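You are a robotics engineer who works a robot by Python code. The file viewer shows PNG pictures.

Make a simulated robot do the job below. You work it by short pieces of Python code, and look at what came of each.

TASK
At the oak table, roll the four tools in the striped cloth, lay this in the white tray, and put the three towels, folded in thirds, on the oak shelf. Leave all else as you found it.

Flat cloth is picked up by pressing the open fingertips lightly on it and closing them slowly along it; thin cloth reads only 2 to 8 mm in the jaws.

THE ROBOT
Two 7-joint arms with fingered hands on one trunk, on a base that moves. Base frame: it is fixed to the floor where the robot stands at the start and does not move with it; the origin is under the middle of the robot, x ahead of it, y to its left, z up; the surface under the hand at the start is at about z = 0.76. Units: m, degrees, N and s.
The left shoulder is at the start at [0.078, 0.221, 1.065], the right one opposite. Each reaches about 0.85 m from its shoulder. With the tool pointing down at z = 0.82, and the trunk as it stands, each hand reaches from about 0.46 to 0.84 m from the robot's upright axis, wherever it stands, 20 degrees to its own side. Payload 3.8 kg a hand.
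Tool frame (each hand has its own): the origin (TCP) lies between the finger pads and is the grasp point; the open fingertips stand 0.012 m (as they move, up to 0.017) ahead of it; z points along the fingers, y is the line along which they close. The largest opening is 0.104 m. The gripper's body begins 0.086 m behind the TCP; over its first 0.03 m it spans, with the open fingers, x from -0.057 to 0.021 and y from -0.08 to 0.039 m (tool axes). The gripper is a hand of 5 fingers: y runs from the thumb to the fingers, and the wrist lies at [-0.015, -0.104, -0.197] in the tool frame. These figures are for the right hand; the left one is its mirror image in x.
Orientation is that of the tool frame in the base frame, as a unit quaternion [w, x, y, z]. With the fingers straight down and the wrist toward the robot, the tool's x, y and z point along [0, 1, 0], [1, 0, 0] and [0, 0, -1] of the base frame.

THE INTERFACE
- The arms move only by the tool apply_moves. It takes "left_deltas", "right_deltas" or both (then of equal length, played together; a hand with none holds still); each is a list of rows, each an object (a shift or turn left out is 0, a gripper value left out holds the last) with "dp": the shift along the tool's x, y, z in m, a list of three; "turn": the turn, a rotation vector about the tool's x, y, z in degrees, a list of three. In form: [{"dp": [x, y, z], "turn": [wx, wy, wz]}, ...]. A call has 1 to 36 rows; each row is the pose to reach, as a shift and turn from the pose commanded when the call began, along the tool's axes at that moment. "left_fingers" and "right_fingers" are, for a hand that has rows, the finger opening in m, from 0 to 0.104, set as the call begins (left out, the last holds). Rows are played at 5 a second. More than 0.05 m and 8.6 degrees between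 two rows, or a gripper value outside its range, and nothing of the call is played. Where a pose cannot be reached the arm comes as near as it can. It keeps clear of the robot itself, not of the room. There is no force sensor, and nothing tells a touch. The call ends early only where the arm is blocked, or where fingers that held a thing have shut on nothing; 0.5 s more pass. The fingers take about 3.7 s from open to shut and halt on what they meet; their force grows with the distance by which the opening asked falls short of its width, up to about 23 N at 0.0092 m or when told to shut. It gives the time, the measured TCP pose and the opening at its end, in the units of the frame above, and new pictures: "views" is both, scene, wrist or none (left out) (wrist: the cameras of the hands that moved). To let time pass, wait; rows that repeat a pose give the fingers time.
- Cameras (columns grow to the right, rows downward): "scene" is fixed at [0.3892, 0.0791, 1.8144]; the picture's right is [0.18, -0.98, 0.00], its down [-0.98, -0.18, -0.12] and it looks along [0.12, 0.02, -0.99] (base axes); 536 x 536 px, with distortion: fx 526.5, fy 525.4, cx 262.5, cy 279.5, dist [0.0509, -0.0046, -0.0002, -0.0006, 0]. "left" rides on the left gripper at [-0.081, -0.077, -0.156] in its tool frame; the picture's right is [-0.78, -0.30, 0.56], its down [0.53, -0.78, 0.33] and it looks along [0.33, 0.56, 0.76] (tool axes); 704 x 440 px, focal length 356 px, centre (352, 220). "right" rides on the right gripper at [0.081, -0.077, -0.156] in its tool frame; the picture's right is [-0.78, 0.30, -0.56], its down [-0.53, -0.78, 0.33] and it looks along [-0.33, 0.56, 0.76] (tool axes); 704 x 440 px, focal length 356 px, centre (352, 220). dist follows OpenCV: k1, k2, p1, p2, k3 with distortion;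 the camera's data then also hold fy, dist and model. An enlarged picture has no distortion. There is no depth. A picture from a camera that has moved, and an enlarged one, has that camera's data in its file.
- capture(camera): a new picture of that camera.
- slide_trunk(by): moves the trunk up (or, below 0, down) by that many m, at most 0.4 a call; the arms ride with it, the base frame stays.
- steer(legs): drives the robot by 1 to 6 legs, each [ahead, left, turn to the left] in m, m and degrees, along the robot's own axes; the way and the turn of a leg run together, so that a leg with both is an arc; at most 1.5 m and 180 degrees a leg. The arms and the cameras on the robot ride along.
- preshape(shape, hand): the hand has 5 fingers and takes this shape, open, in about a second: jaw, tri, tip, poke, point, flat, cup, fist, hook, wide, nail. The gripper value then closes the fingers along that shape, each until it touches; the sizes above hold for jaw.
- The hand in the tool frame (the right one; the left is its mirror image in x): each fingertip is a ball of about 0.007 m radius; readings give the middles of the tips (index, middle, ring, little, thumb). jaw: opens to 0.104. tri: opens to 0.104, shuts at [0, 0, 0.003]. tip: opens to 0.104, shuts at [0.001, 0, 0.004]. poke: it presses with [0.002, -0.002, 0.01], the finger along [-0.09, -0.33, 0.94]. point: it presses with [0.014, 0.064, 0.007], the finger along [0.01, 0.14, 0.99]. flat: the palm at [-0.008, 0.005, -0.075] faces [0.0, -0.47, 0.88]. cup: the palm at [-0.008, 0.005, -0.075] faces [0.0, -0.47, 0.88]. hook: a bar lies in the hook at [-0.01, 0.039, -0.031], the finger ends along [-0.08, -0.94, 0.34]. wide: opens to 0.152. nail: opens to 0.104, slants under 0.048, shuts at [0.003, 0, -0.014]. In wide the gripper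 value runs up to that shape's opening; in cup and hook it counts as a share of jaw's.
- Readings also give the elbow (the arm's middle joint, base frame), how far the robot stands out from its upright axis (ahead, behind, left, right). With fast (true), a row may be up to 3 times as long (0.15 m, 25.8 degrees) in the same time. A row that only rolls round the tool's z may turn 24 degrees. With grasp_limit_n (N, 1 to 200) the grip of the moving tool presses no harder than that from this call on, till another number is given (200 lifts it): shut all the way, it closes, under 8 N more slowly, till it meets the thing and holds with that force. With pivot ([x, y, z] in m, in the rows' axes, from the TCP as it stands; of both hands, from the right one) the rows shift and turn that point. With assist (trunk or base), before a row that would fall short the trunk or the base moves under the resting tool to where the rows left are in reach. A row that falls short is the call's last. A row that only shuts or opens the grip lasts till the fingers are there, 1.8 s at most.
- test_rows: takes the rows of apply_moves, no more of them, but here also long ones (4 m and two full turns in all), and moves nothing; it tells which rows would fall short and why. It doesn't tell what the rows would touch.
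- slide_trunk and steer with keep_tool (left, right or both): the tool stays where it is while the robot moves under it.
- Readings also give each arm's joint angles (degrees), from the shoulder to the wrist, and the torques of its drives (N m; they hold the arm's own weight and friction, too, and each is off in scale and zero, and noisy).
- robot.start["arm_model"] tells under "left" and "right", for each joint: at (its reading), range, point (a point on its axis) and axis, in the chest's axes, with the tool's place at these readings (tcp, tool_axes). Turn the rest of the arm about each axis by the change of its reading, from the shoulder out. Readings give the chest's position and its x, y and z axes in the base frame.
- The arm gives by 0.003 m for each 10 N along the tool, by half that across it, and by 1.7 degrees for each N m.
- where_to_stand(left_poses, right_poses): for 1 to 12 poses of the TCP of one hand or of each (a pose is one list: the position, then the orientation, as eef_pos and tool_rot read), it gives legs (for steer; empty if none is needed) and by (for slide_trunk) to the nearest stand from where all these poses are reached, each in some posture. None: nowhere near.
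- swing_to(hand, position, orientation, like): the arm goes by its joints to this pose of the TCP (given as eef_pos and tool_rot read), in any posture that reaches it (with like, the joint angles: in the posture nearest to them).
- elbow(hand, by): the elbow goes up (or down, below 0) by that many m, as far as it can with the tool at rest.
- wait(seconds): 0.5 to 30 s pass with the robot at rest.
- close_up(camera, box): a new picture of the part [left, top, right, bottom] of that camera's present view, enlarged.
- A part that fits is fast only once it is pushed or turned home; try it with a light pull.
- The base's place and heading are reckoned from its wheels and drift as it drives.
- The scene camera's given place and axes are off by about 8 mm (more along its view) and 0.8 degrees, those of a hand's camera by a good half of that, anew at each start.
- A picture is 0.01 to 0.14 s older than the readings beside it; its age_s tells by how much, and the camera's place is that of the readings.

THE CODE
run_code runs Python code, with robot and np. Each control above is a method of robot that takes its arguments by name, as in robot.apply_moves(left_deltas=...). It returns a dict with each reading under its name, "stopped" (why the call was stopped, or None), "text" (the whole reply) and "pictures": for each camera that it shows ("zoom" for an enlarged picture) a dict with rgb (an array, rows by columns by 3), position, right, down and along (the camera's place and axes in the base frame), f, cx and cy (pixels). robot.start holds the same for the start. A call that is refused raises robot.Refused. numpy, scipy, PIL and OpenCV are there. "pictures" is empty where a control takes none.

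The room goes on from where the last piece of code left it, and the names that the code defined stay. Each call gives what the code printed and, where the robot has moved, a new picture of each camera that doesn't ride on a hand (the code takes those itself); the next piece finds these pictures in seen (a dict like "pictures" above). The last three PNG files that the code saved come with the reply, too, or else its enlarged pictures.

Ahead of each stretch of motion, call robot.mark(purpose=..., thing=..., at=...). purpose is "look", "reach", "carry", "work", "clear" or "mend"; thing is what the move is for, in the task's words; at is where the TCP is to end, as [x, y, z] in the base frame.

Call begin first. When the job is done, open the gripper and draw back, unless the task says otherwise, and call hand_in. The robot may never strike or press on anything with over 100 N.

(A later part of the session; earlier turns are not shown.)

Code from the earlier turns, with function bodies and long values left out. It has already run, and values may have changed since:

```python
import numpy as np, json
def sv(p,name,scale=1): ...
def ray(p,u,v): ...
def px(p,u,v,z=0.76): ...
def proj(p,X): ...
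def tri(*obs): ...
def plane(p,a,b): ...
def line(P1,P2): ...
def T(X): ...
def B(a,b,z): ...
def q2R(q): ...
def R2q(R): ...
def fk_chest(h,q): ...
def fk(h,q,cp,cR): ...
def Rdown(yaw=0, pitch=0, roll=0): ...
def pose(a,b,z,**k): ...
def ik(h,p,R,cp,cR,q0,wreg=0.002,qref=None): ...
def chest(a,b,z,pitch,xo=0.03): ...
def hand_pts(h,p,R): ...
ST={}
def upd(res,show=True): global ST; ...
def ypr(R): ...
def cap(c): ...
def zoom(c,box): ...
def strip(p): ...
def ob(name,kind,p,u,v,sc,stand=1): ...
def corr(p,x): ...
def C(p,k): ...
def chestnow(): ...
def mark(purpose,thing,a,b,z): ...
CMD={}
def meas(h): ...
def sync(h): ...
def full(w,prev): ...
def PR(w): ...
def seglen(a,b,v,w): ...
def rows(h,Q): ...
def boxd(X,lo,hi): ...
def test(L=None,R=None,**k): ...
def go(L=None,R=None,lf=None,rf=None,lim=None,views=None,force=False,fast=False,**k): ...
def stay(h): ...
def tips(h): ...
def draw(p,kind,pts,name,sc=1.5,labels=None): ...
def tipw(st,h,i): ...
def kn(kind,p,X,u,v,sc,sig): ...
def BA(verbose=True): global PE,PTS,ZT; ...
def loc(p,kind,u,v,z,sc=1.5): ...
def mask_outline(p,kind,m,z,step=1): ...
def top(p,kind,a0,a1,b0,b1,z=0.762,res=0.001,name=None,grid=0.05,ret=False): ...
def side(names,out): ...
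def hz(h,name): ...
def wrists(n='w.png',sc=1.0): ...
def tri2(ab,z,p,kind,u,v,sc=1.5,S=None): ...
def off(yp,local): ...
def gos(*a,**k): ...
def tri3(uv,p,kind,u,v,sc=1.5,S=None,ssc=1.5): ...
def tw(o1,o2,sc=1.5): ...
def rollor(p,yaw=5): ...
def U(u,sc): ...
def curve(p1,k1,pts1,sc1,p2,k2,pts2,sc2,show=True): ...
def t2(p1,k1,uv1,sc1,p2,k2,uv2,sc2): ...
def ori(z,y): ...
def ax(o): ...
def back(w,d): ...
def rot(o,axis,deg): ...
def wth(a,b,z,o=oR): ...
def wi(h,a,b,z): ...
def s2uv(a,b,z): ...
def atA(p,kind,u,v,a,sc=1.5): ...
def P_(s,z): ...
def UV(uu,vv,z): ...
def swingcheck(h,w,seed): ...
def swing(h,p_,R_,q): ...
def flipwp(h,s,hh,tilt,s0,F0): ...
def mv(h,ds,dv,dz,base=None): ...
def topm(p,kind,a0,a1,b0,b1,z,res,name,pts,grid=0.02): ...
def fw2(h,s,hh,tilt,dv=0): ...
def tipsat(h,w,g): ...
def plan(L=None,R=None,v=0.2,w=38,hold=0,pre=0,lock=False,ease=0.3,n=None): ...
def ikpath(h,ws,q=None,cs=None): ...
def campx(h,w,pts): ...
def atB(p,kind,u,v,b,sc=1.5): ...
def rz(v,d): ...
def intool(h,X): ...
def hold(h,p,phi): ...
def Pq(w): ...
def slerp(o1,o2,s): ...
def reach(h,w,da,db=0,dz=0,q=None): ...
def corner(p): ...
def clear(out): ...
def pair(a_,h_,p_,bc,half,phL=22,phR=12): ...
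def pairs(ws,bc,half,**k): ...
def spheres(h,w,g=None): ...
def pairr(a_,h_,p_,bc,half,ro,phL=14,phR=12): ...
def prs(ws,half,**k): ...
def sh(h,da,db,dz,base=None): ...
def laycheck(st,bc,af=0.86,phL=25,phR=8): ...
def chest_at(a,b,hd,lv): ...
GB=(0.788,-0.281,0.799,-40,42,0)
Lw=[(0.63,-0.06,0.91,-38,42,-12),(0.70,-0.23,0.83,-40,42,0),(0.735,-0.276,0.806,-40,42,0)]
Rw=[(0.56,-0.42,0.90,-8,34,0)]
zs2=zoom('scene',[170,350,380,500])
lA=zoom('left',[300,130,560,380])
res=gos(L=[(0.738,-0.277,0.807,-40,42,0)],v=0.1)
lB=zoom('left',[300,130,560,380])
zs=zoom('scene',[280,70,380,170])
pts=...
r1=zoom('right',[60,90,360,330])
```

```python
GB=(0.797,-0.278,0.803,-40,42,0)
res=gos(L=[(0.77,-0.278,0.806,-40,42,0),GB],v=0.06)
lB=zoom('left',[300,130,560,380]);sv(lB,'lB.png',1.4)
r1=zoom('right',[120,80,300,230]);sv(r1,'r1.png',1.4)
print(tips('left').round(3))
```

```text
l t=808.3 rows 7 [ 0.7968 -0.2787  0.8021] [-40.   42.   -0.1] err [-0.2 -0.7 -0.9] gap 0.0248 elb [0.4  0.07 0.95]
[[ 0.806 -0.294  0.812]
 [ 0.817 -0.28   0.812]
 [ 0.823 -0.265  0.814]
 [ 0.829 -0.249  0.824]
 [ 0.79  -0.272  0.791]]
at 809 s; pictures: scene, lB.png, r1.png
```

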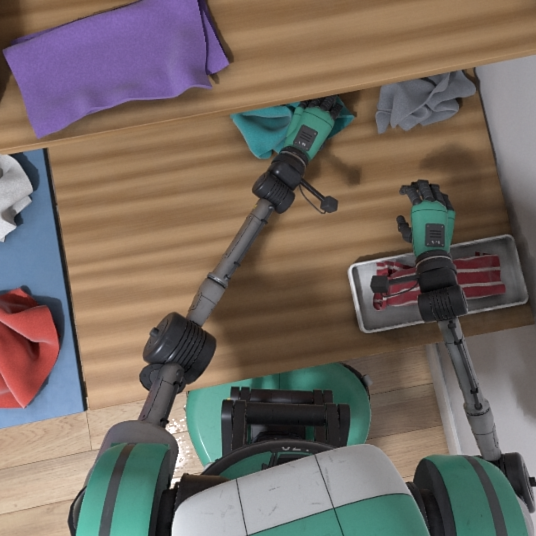

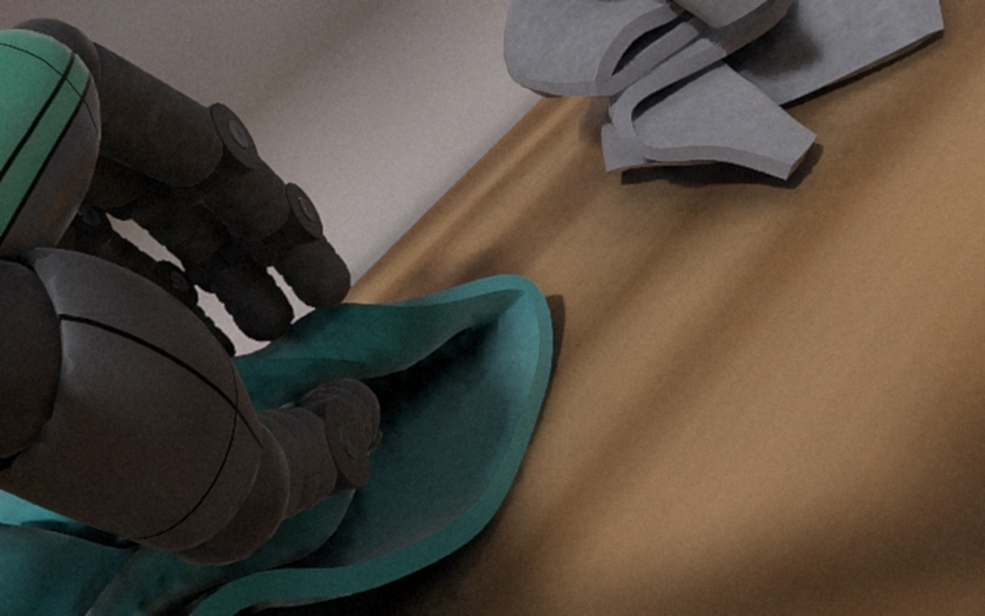

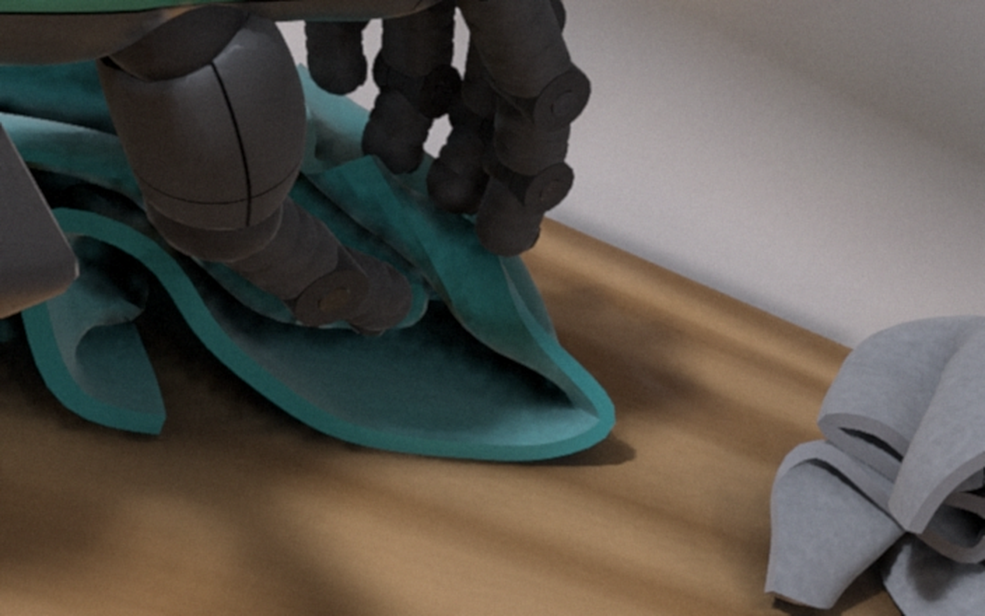

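```python
mark('mend','teal towel',0.772,-0.283,0.813)
res=gos(L=[(0.768,-0.283,0.813,-40,42,0)],lf=0.05,v=0.06,hold=1)
lB=zoom('left',[300,130,560,380]);sv(lB,'lB.png',1.4)
r1=zoom('right',[120,80,300,230]);sv(r1,'r1.png',1.4)
zs=zoom('scene',[280,70,380,170]);sv(zs,'zs.png',1.4)
print(tips('left').round(3))
```

```text
l t=810.0 rows 6 [ 0.768  -0.2837  0.8123] [-39.9  42.    0. ] err [-0.  -0.7 -0.7] gap 0.0488 elb [0.38 0.09 0.93]
[[ 0.784 -0.306  0.83 ]
 [ 0.795 -0.291  0.831]
 [ 0.805 -0.279  0.833]
 [ 0.809 -0.262  0.845]
 [ 0.751 -0.27   0.788]]
at 810 s; pictures: scene, lB.png, r1.png, zs.png
```

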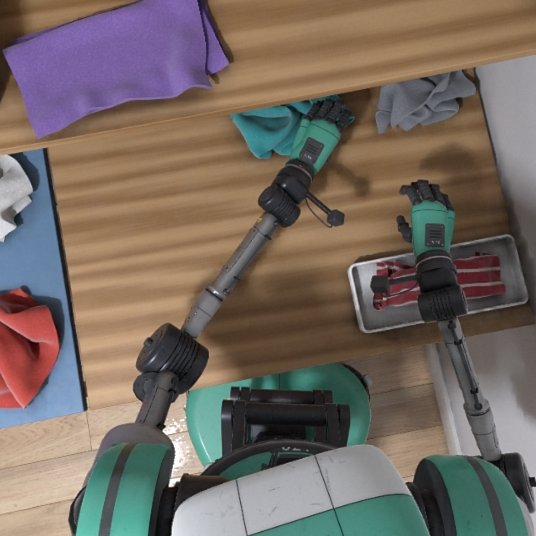

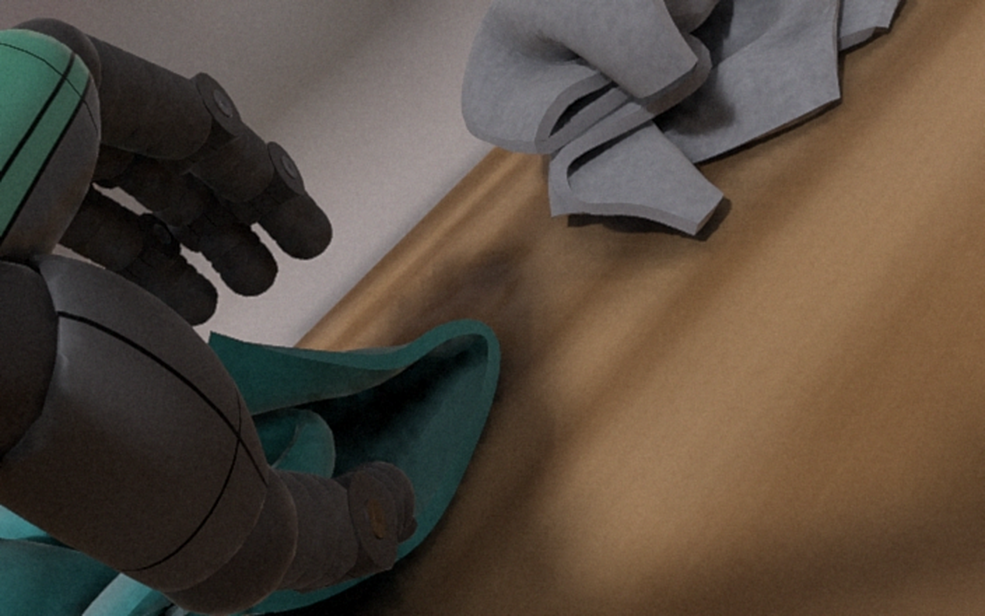

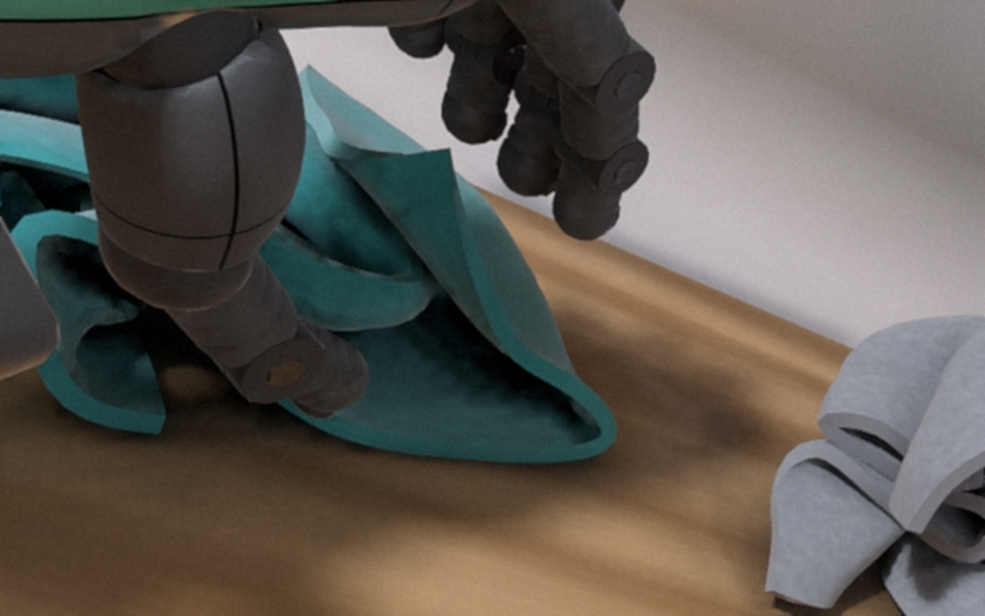

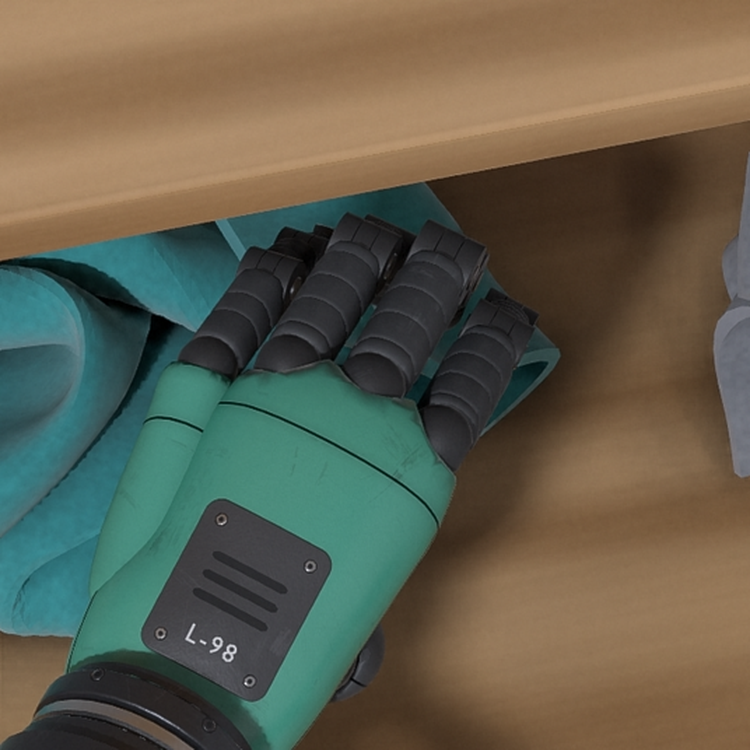

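```python
print('tip',t2(lB,'left',(211,333),1.4,r1,'right',(451,150),1.4))
print('fold',t2(lB,'left',(485,325),1.4,r1,'right',(612,440),1.4))
print('short edge');curve(r1,'right',[(458,200),(470,255),(495,315),(530,360),(575,385)],1.4,lB,'left',[(211,333),(270,350),(330,357),(390,355),(430,336),(470,325)],1.4)
print('bend line');curve(r1,'right',[(380,208),(420,255),(450,300)],1.4,lB,'left',[(250,412),(300,400),(350,395),(390,380),(420,355)],1.4)
```

```text
tip (array([ 0.7893, -0.2766,  0.8252]), 0.0024)
fold (array([ 0.7989, -0.3373,  0.767 ]), 0.0045)
short edge
(458, 200) [ 0.7874 -0.2832  0.8135] 0.0 [276. 351.]
(470, 255) [ 0.7776 -0.2892  0.8065] 0.0 [328. 357.]
(495, 315) [ 0.768  -0.298   0.7995] 0.0 [391. 354.]
(530, 360) [ 0.7551 -0.307   0.7987] 0.0 [449. 331.]
(575, 385) [ 0.7755 -0.3208  0.7862] 0.0002 [469. 325.]
bend line
(380, 208) [ 0.7738 -0.2692  0.8107] 0.0 [262. 409.]
(420, 255) [ 0.7756 -0.2797  0.8029] 0.0 [314. 399.]
(450, 300) [ 0.771  -0.2885  0.7975] 0.0 [363. 390.]
at 810 s; pictures: none, as the robot has not moved
```

```python
mark('reach','teal towel',0.797,-0.279,0.806)
res=gos(L=[(0.786,-0.281,0.813,-40,42,0),(0.797,-0.279,0.807,-40,42,0)],v=0.06)
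res=gos(L=[(0.797,-0.279,0.805,-40,42,0)],lf=0.0,lim=18,n=9,hold=1,ease=0)
lB=zoom('left',[300,130,560,380]);sv(lB,'lB.png',1.4)
r1=zoom('right',[120,80,300,230]);sv(r1,'r1.png',1.4)
print(tips('left').round(4))
```

```text
l t=811.4 rows 5 [ 0.7968 -0.2807  0.8064] [-40.   42.   -0.1] err [-0.2 -1.7 -0.6] gap 0.0492 elb [0.4  0.08 0.95]
  l t=815.7 rows 10 [ 0.7971 -0.2797  0.8041] [-40.   42.   -0.1] err [ 0.1 -0.7 -0.9] gap 0.0 elb [0.4  0.08 0.95]
[[ 0.7984 -0.2848  0.8026]
 [ 0.8095 -0.2749  0.803 ]
 [ 0.8155 -0.2583  0.8027]
 [ 0.8189 -0.2425  0.8148]
 [ 0.7947 -0.2765  0.7958]]
at 816 s; pictures: scene, lB.png, r1.png
```

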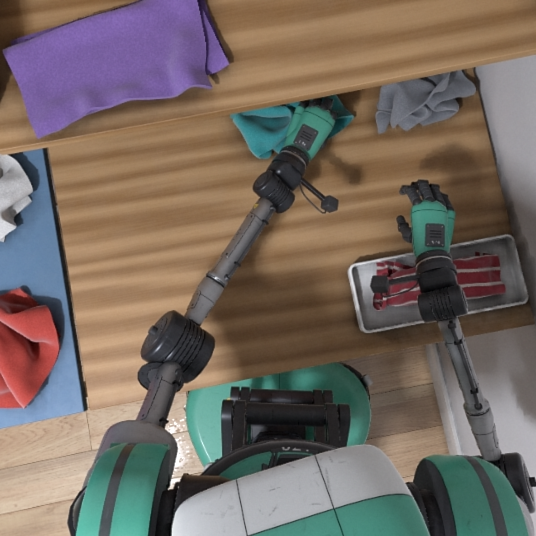

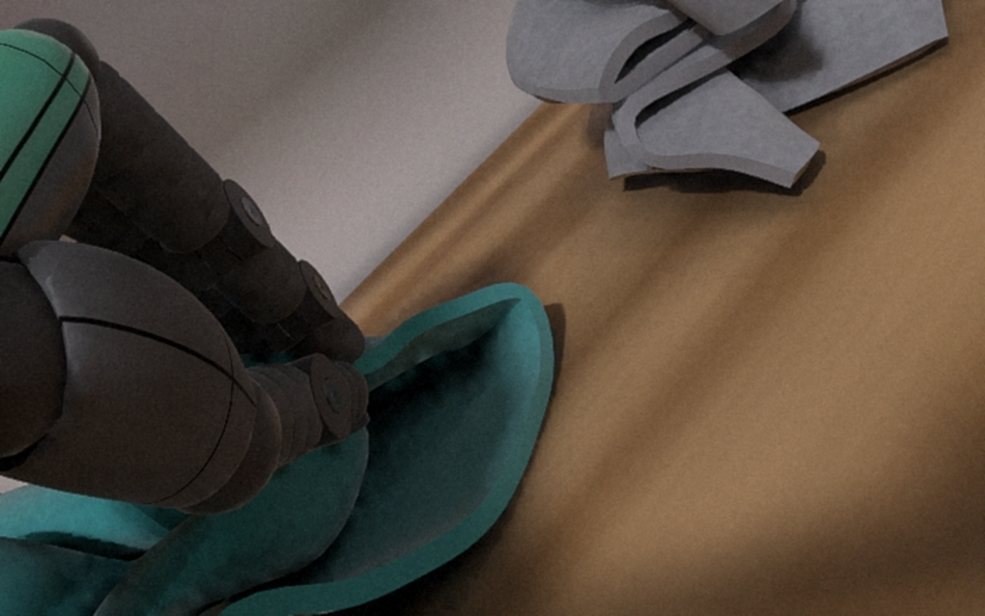

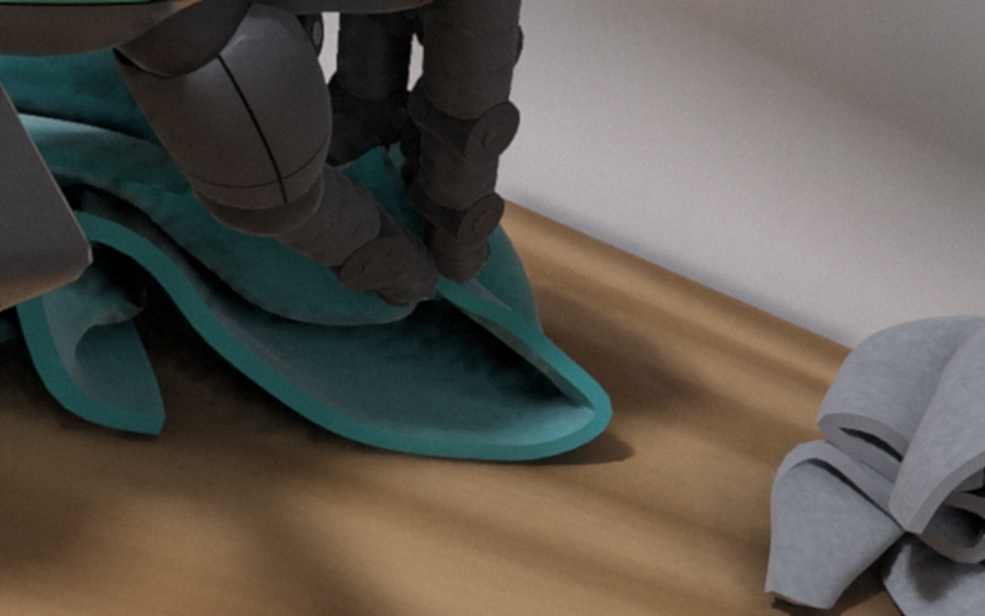

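```python
mark('carry','teal towel',0.62,-0.22,1.12)
GAP={'left':0.0,'right':0.04}
res=gos(L=[(0.78,-0.277,0.84,-40,42,0),(0.735,-0.262,0.92,-40,40,0)],v=0.1)
l=cap('left');sv(l,'l.png',1.5)
r=cap('right');sv(r,'r.png',1.5)
print(tips('left').round(4))
```

```text
l t=818.0 rows 9 [ 0.7345 -0.2627  0.9193] [-39.9  39.9  -0.1] err [-0.5 -0.7 -0.7] gap 0.0 elb [0.41 0.15 0.94]
[[ 0.7358 -0.2678  0.9176]
 [ 0.7468 -0.2579  0.9179]
 [ 0.7524 -0.241   0.9184]
 [ 0.7566 -0.2258  0.9302]
 [ 0.7319 -0.2594  0.9111]]
at 819 s; pictures: scene, l.png, r.png
```

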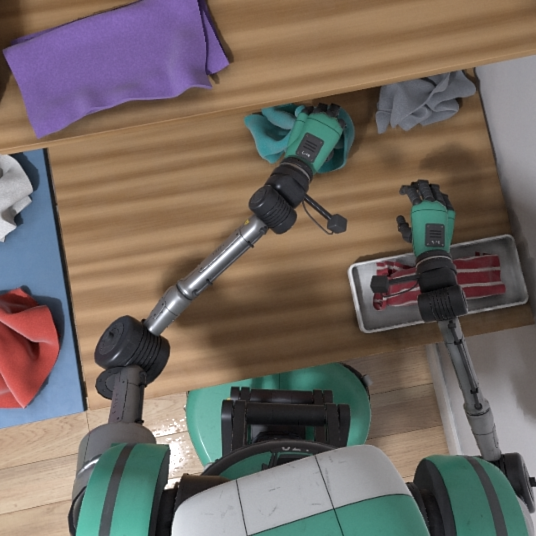

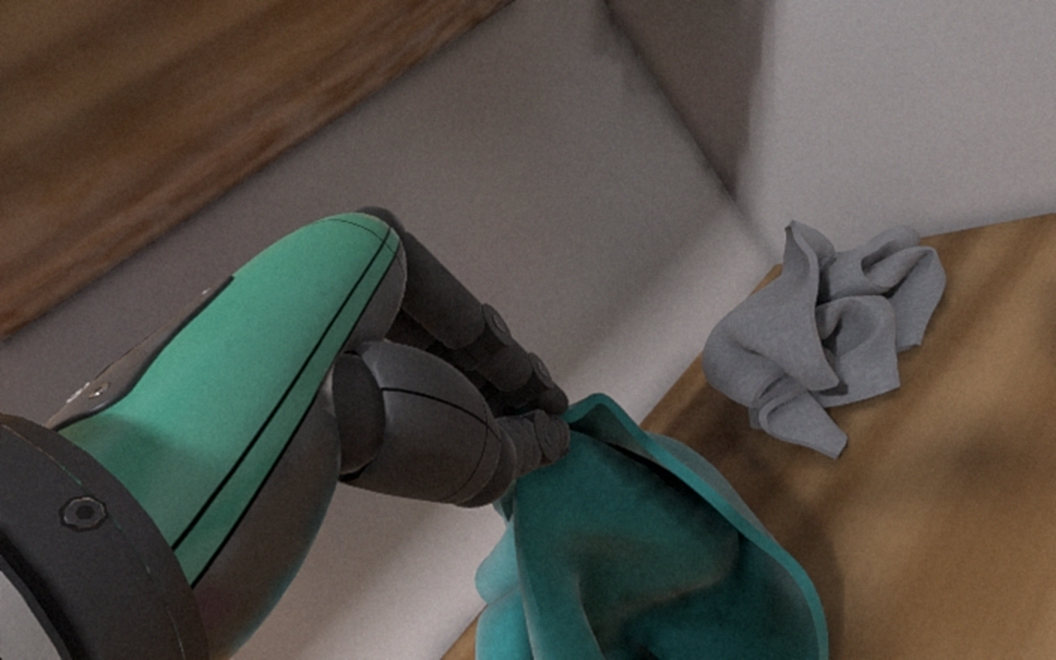

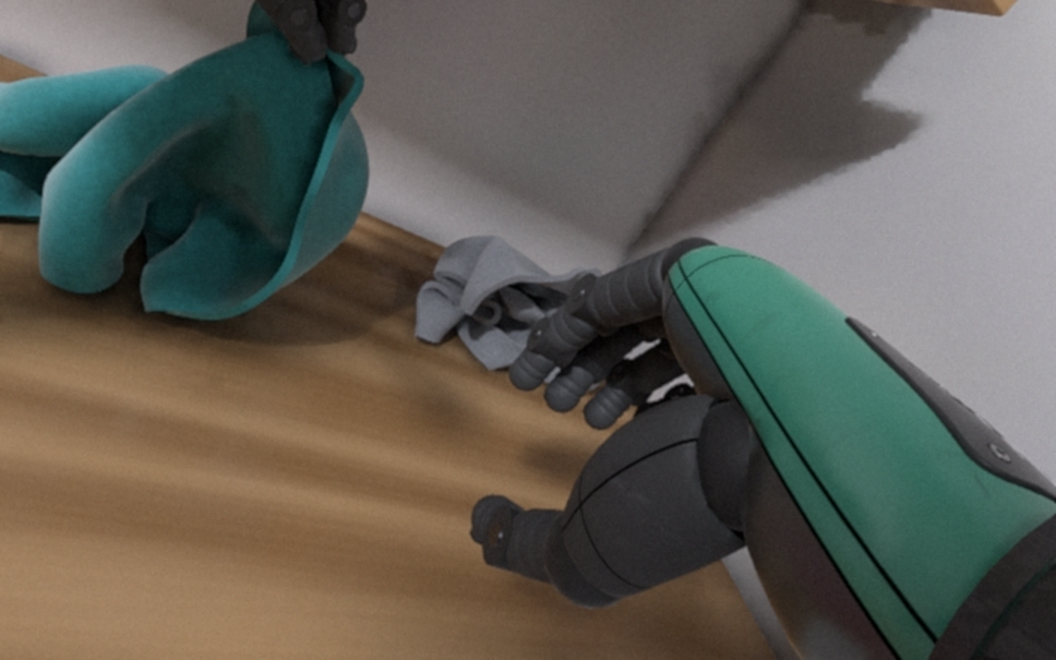

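```python
res=gos(L=[(0.685,-0.24,0.96,-34,38,0),(0.65,-0.21,0.985,-28,36,0)],v=0.12)
res=robot.slide_trunk(by=0.13);upd(res);sync('left');sync('right');print(T(res['chest position']))
l=cap('left');sv(l,'l.png',1.5)
r=cap('right');sv(r,'r.png',1.5)
zs=zoom('scene',[220,90,420,290]);sv(zs,'zs.png',1.4)
```

```text
l t=820.3 rows 7 [ 0.65   -0.21    0.9838] [-28.1  36.1  -0.2] err [-0.   0.  -1.2] gap 0.0 elb [0.38 0.17 0.92]
t 822.6 stopped None
  left T [ 0.65   -0.2102  1.1124] ypr [-28.   35.9  -0.1] gap 0.0 q [28.4, 1.5, -33.2, 107.3, -10.7, -60.6, 24.9] elb [0.31 0.12 1.03]
  right T [ 0.5737 -0.372   0.9792] ypr [-12.7  30.    8.1] gap 0.038 q [0.1, 19.7, -7.3, 116.2, 5.1, -44.9, 24.7] elb [ 0.07 -0.37  1.01]
[ 0.0781 -0.0437  1.2832]
at 824 s; pictures: scene, l.png, r.png, zs.png
```

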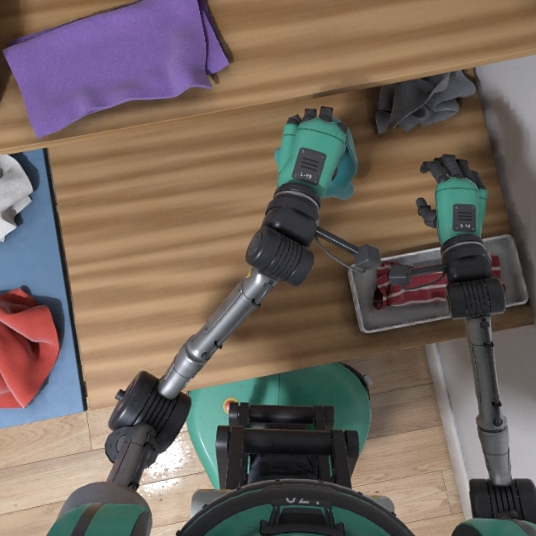

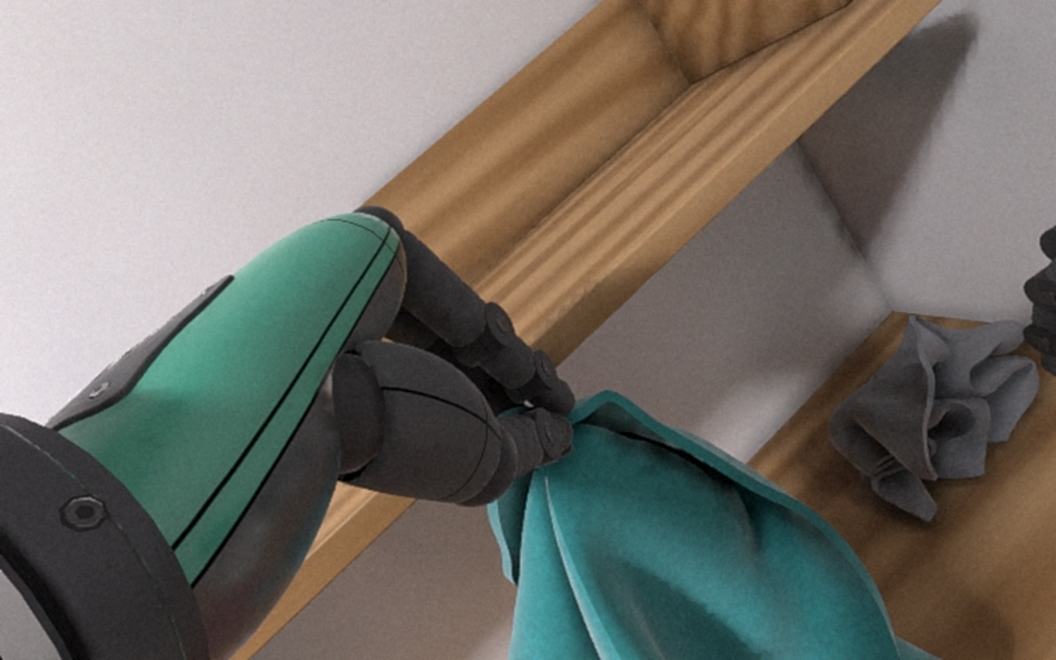

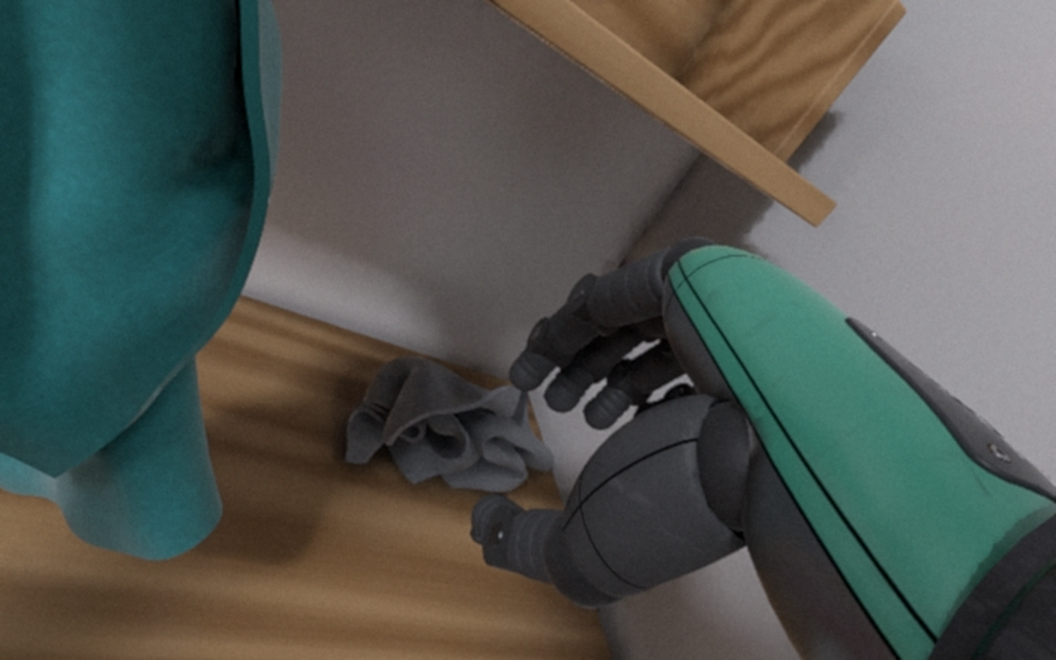

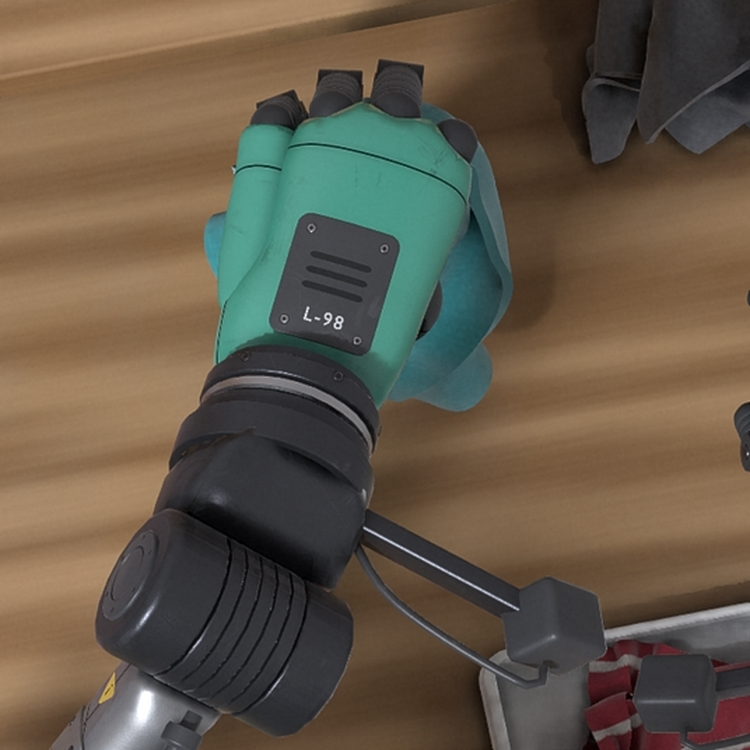

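```python
import inspect
print(CMD, GAP)
ps=cap('scene');pl=cap('left');pr=cap('right')
sv(ps,'s.png',2);sv(pl,'l.png',1.5);sv(pr,'r.png',1.5)
upd(ST);
print(hold('left',45,25),hold('right',45,10))
```

```text
{'left': array([  0.65  ,  -0.2102,   1.1124, -27.9681,  35.9009,  -0.1086]), 'right': array([  0.5737,  -0.372 ,   0.9792, -12.723 ,  29.9959,   8.0821])} {'left': 0.0, 'right': 0.04}
t 822.6 stopped None
  left T [ 0.65   -0.2102  1.1124] ypr [-28.   35.9  -0.1] gap 0.0 q [28.4, 1.5, -33.2, 107.3, -10.7, -60.6, 24.9] elb [0.31 0.12 1.03]
  right T [ 0.5737 -0.372   0.9792] ypr [-12.7  30.    8.1] gap 0.038 q [0.1, 19.7, -7.3, 116.2, 5.1, -44.9, 24.7] elb [ 0.07 -0.37  1.01]
(np.float64(-18.248902383234405), np.float64(47.81373881895472), np.float64(-17.387718334859468)) (np.float64(7.107076110446536), np.float64(45.43854858674231), np.float64(7.053022130283188))
at 827 s; pictures: s.png, l.png, r.png
```

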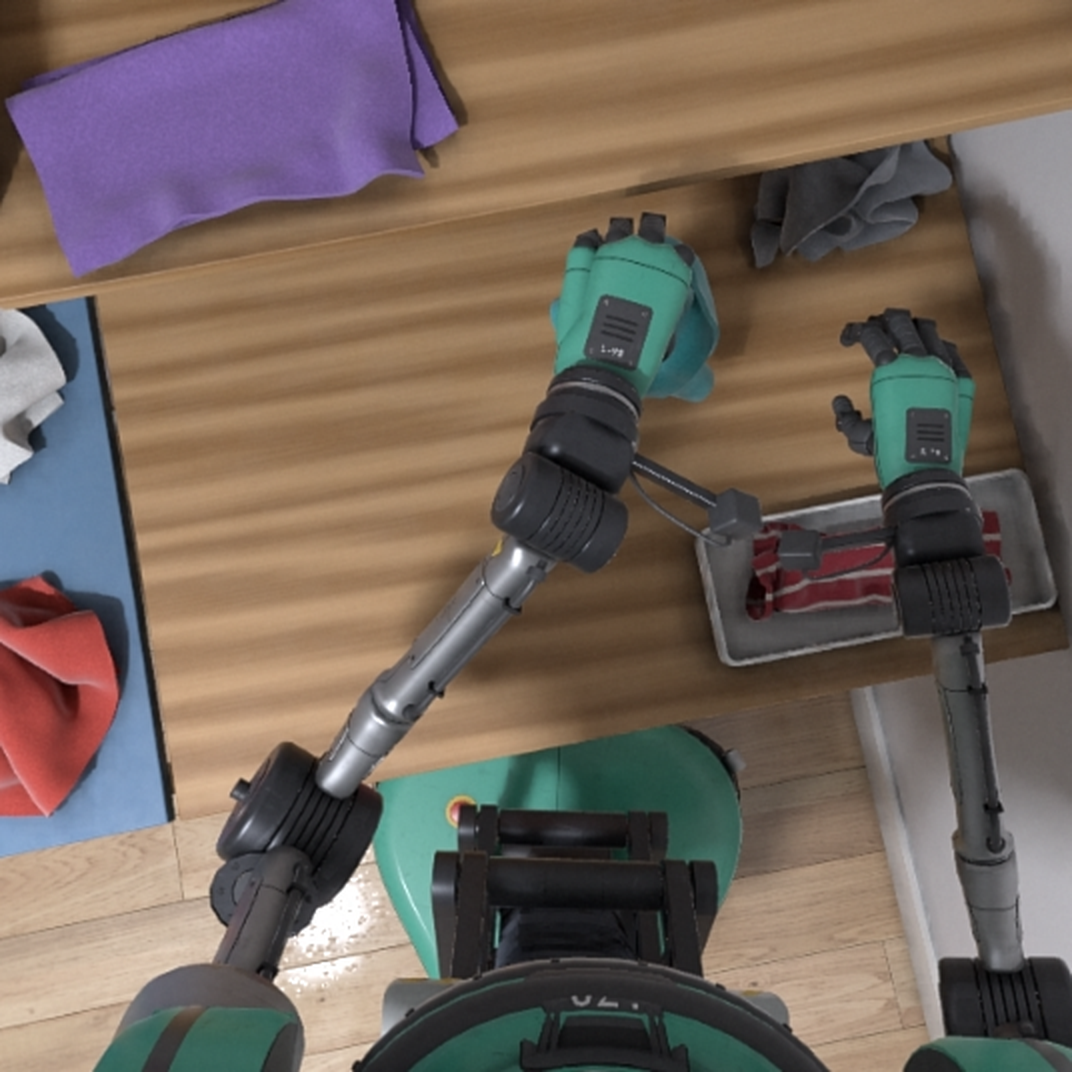

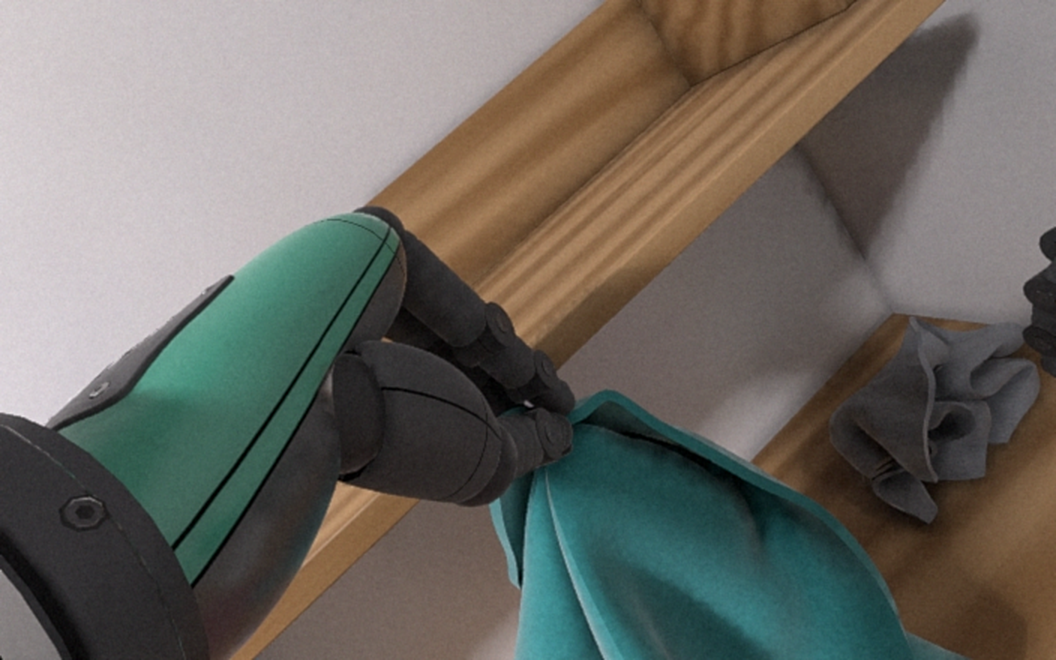

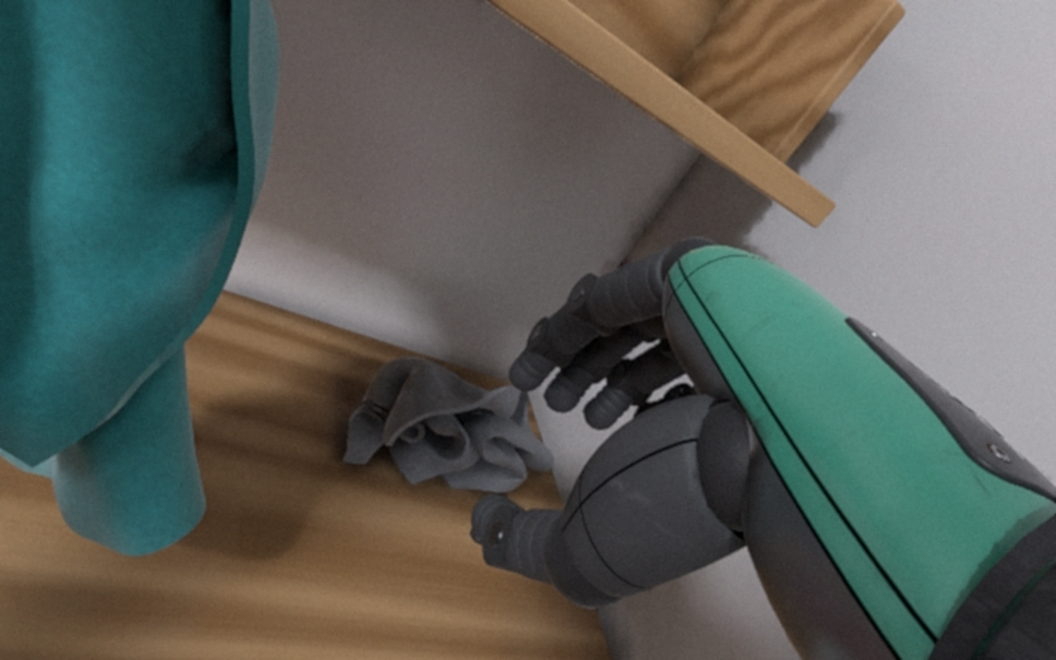

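```python
print(T(pr['position']),T(pl['position']))
for z in (0.95,0.93,0.91,0.89,0.87,0.85):
    X=loc(pr,'right',30,467,z); print(X.round(3), np.linalg.norm(X-CMD['left'][:3]).round(3))
z1=zoom('right',[0,120,200,400]);sv(z1,'z1.png')
z2=zoom('left',[300,230,680,440]);sv(z2,'z2.png')
z3=zoom('scene',[260,90,380,220]);sv(z3,'z3.png')
```

```text
[ 0.4473 -0.2751  1.0874] [ 0.4758 -0.2101  1.1952]
[ 0.556 -0.242  0.95 ] 0.19
[ 0.572 -0.238  0.93 ] 0.2
[ 0.587 -0.234  0.91 ] 0.213
[ 0.602 -0.23   0.89 ] 0.228
[ 0.618 -0.226  0.87 ] 0.245
[ 0.633 -0.221  0.85 ] 0.263
at 829 s; pictures: z1.png, z2.png, z3.png
```

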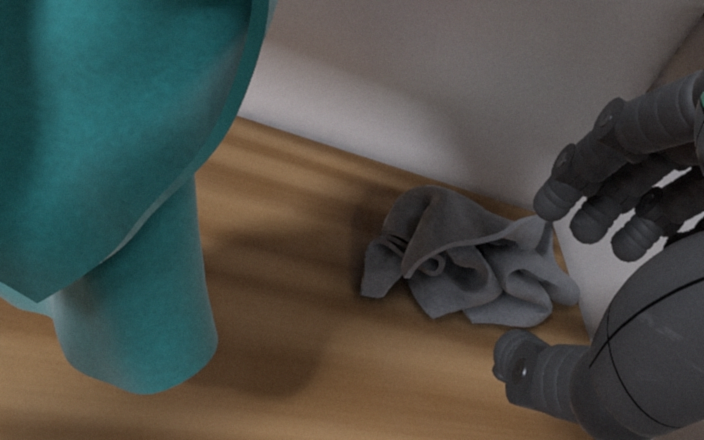

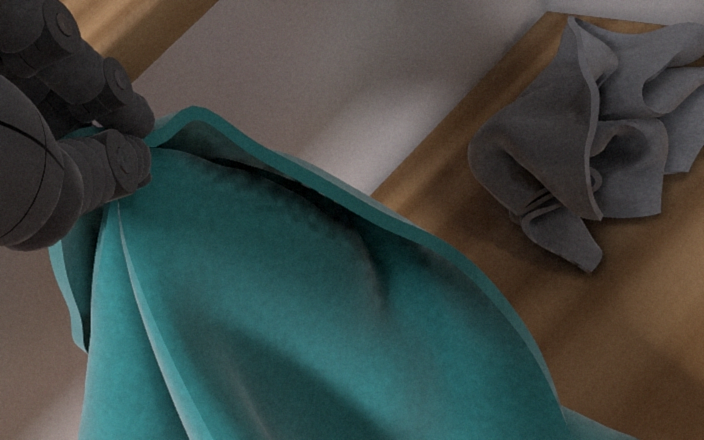

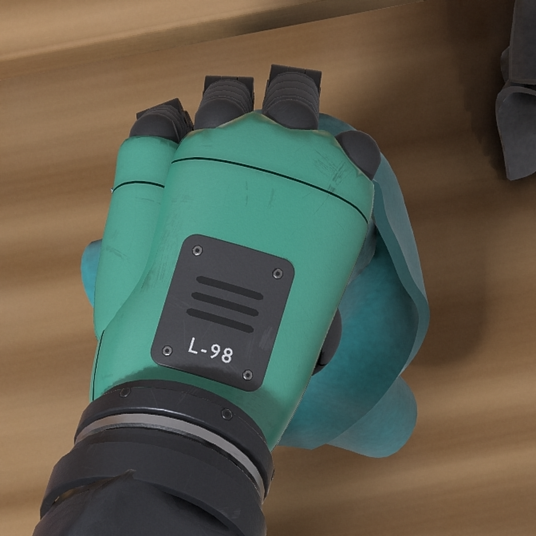

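```python
print([ (j['range']) for j in robot.start['arm_model']['left']['joints']] if 'joints' in robot.start['arm_model']['left'] else robot.start['arm_model']['left'].keys())
for w in [(0.60,-0.08,1.26,45,36,0),(0.60,-0.08,1.26,60,36,0),(0.60,-0.02,1.26,60,45,0),(0.60,-0.02,1.26,75,40,0),(0.60,-0.12,1.26,45,45,0)]:
    r=test(L=[w]);print(w,r['text'][:260].replace('\n',' '))
    try: print(ikpath('left',[w]))
    except Exception as e: print(e)
```

```text
dict_keys(['at', 'range', 'point', 'axis', 'slides', 'tcp', 'tool_axes'])
12 rows {'shelf': 0.031, 'wall': 0.252, 'hands': 0.076, 'ends': 0.334}
every row is in reach
left fingertips at the last pose, as now bent (base frame): [[0.596, 0.143, 1.26], [0.58, 0.153, 1.26], [0.563, 0.154, 1.262], [0.547, 0.155, 1.273], [0.586, 0.138, 1.255]]
(0.6, -0.08, 1.26, 45, 36, 0) every row is in reach left fingertips at the last pose, as now bent (base frame): [[0.596, 0.143, 1.26], [0.58, 0.153, 1.26], [0.563, 0.154, 1.262], [0.547, 0.155, 1.273], [0.586, 0.138, 1.255]]
l [ 0.6  -0.08  1.26 45.   36.    0.  ] [  48.  -23.  -33.   92.  -78. -115.   41.] 0.0 0 elb [ 0.34 -0.01  1.12]
[  48.3324  -23.      -32.8021   92.2074  -78.0145 -114.9103   40.735 ]
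14 rows {'shelf': 0.03, 'wall': 0.252, 'hands': 0.075, 'ends': 0.323}
every row is in reach
left fingertips at the last pose, as now bent (base frame): [[0.596, 0.145, 1.26], [0.577, 0.151, 1.26], [0.561, 0.147, 1.262], [0.545, 0.144, 1.273], [0.588, 0.138, 1.255]]
(0.6, -0.08, 1.26, 60, 36, 0) every row is in reach left fingertips at the last pose, as now bent (base frame): [[0.596, 0.145, 1.26], [0.577, 0.151, 1.26], [0.561, 0.147, 1.262], [0.545, 0.144, 1.273], [0.588, 0.138, 1.255]]
l [ 0.6  -0.08  1.26 60.   36.    0.  ] [  54.  -23.  -27.   77.  -88. -115.   48.] 0.085 0 elb [ 0.36 -0.01  1.14]
[  54.3472  -23.      -26.5871   76.7971  -88.33   -115.       47.863 ]
14 rows {'shelf': 0.03, 'wall': 0.252, 'hands': 0.075, 'ends': 0.298}
every row is in reach
left fingertips at the last pose, as now bent (base frame): [[0.574, 0.202, 1.261], [0.556, 0.207, 1.261], [0.539, 0.203, 1.262], [0.523, 0.198, 1.272], [0.566, 0.195, 1.254]]
(0.6, -0.02, 1.26, 60, 45, 0) every row is in reach left fingertips at the last pose, as now bent (base frame): [[0.574, 0.202, 1.261], [0.556, 0.207, 1.261], [0.539, 0.203, 1.262], [0.523, 0.198, 1.272], [0.566, 0.195, 1.254]]
l [ 0.6  -0.02  1.26 60.   45.    0.  ] [  45.  -21.  -30.   91.  -94. -113.   42.] 0.0 2 elb [0.34 0.   1.11]
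[  45.0222  -20.9295  -29.5512   90.6057  -94.0367 -113.005    41.9425]
16 rows {'shelf': 0.03, 'wall': 0.252, 'hands': 0.074, 'ends': 0.298}
every row is in reach
left fingertips at the last pose, as now bent (base frame): [[0.573, 0.203, 1.26], [0.554, 0.204, 1.261], [0.539, 0.196, 1.262], [0.525, 0.188, 1.272], [0.567, 0.194, 1.255]]
(0.6, -0.02, 1.26, 75, 40, 0) every row is in reach left fingertips at the last pose, as now bent (base frame): [[0.573, 0.203, 1.26], [0.554, 0.204, 1.261], [0.539, 0.196, 1.262], [0.525, 0.188, 1.272], [0.567, 0.194, 1.255]]
l [ 0.6  -0.02  1.26 75.   40.    0.  ] [  54.  -23.  -18.   75. -103. -115.   48.] 0.0806 0 elb [ 0.36 -0.01  1.14]
[  53.5312  -23.      -18.233    74.9519 -102.881  -115.       48.3856]
12 rows {'shelf': 0.031, 'wall': 0.252, 'hands': 0.074, 'ends': 0.318}
every row is in reach
left fingertips at the last pose, as now bent (base frame): [[0.611, 0.106, 1.261], [0.594, 0.116, 1.261], [0.577, 0.117, 1.262], [0.561, 0.116, 1.272], [0.601, 0.102, 1.254]]
(0.6, -0.12, 1.26, 45, 45, 0) every row is in reach left fingertips at the last pose, as now bent (base frame): [[0.611, 0.106, 1.261], [0.594, 0.116, 1.261], [0.577, 0.117, 1.262], [0.561, 0.116, 1.272], [0.601, 0.102, 1.254]]
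l [ 0.6  -0.12  1.26 45.   45.    0.  ] [  51.  -23.  -40.   83.  -79. -115.   48.] 0.0003 0 elb [ 0.34 -0.01  1.13]
[  50.7485  -23.      -40.0235   83.0035  -79.1879 -114.941    47.5807]
at 829 s; pictures: scene
```

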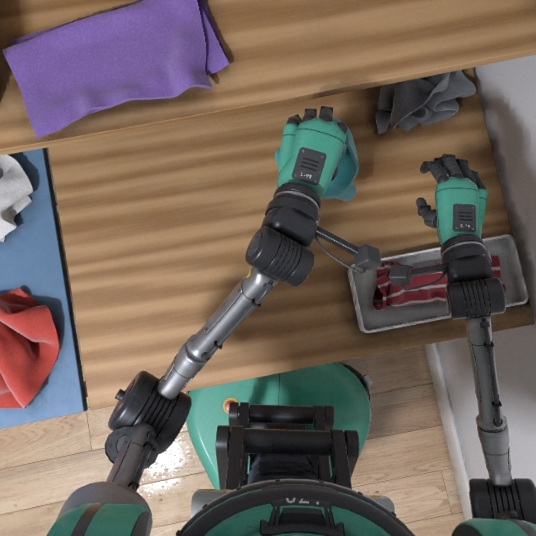

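```python
def hs(head,el,tilt=0):
    # handshake pose of right hand: z heading head, elevation el ; tilt: y lifted by tilt deg
    z=np.array([np.cos(np.radians(head))*np.cos(np.radians(el)),np.sin(np.radians(head))*np.cos(np.radians(el)),np.sin(np.radians(el))])
    y=np.array([np.sin(np.radians(head)),-np.cos(np.radians(head)),0]);x=np.cross(y,z)
    return ori(z,y*np.cos(np.radians(tilt))+x*np.sin(np.radians(tilt)))
print(hs(40,-10,15))
wL=[(0.63,-0.19,1.19,0,38,0),(0.63,-0.06,1.265,50,42,0)]
wR=[(0.55,-0.30,1.02,*rot(hs(25,-35,45),[0,0,1],0)),(0.535,-0.215,1.04,*hs(40,-10,15))]
r=test(L=wL,R=wR,v=0.12,w=30);print(r['text'][:300])
ikpath('right',wR);ikpath('left',wL)
print(campx('right',wR[-1],[(0.64,-0.11,1.04),(0.63,-0.06,1.26),(0.63,-0.06,0.8)]))
```

```text
(np.float64(7.054187284207465), np.float64(55.734368489537935), np.float64(72.03613987016867))
15 rows {'shelf': 0.032, 'wall': 0.175, 'hands': 0.074, 'ends': 0.228}
every row is in reach
left fingertips at the last pose, as now bent (base frame): [[0.617, 0.174, 1.265], [0.6, 0.182, 1.266], [0.583, 0.181, 1.267], [0.566, 0.18, 1.277], [0.608, 0.168, 1.259]]
right fingertips at the last pose, as now bent (base frame): [[0.601, -0.013, 1.053], [0.603, -0.018, 1.037], [0.604, -0.026, 1.022], [0.602, -0.041, 1.011], [0.555, 0.008, 1.034]]
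every row is in reach
left fingertips at the last pose, as now bent (base frame): [[0.617, 0.174, 1.265], [0.6, 0.182, 1.266], [0.583, 0.181, 1.267], [0.566, 0.18, 1.277], [0.608, 0.168, 1.259]]
right fingertips at the last pose, as now bent (base frame): [[0.601, -0.013, 1.053], [0.603, -0.018, 1.0
r [ 0.55  -0.3    1.02  -4.838 45.281 35.396] [-12.  18.  -8. 123.   6. -22.  45.] 0.0 21 elb [ 0.01 -0.34  1.  ]
r [ 0.535 -0.215  1.04   7.054 55.734 72.036] [-18.   7. -13. 122.  16. -11.  58.] 0.0 22 elb [-0.01 -0.28  1.  ]
l [ 0.63 -0.19  1.19  0.   38.    0.  ] [ 43.  -4. -46. 105. -35. -92.  47.] 0.0 19 elb [0.36 0.08 1.08]
l [ 0.63  -0.06   1.265 50.    42.     0.   ] [  50.  -20.  -31.   86.  -81. -112.   44.] 0.0 3 elb [ 0.35 -0.    1.12]
[[ 330.  464.]
 [-160.  170.]
 [ 515.  769.]]
at 829 s; pictures: scene
```

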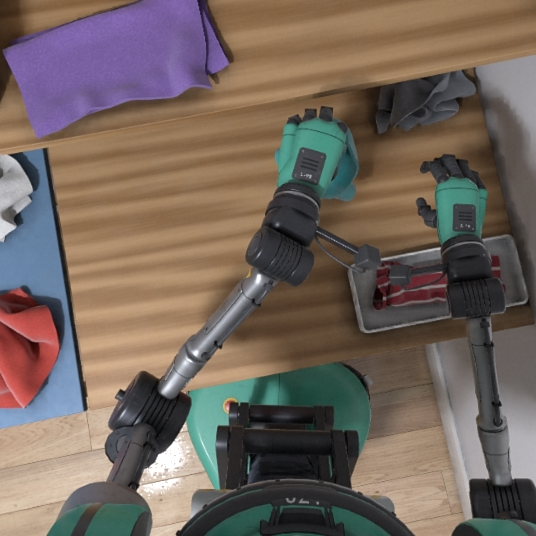

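```python
mark('reach','second corner of the teal towel',0.55,-0.29,1.02)
go(L=wL,R=[(0.555,-0.29,1.02,*hs(28,-30,40))],v=0.11,w=28,force=True)
robot.wait(seconds=1.5)
p1=cap('right');s1=cap('scene');l1=cap('left')
sv(p1,'r.png',1.5);sv(s1,'s.png',2);sv(l1,'l.png',1.5)
```

```text
l t=833.3 rows 16 [ 0.6308 -0.0592  1.2674] [49.8 41.9  0.1] err [0.8 0.8 2.4] gap 0.0 elb [0.37 0.01 1.13]
  r t=833.3 rows 16 [ 0.5549 -0.2899  1.0214] [-2.9 47.9 41.6] err [-0.1  0.1  1.4] gap 0.038 elb [ 0.01 -0.31  1.  ]
at 835 s; pictures: scene, r.png, s.png, l.png
```

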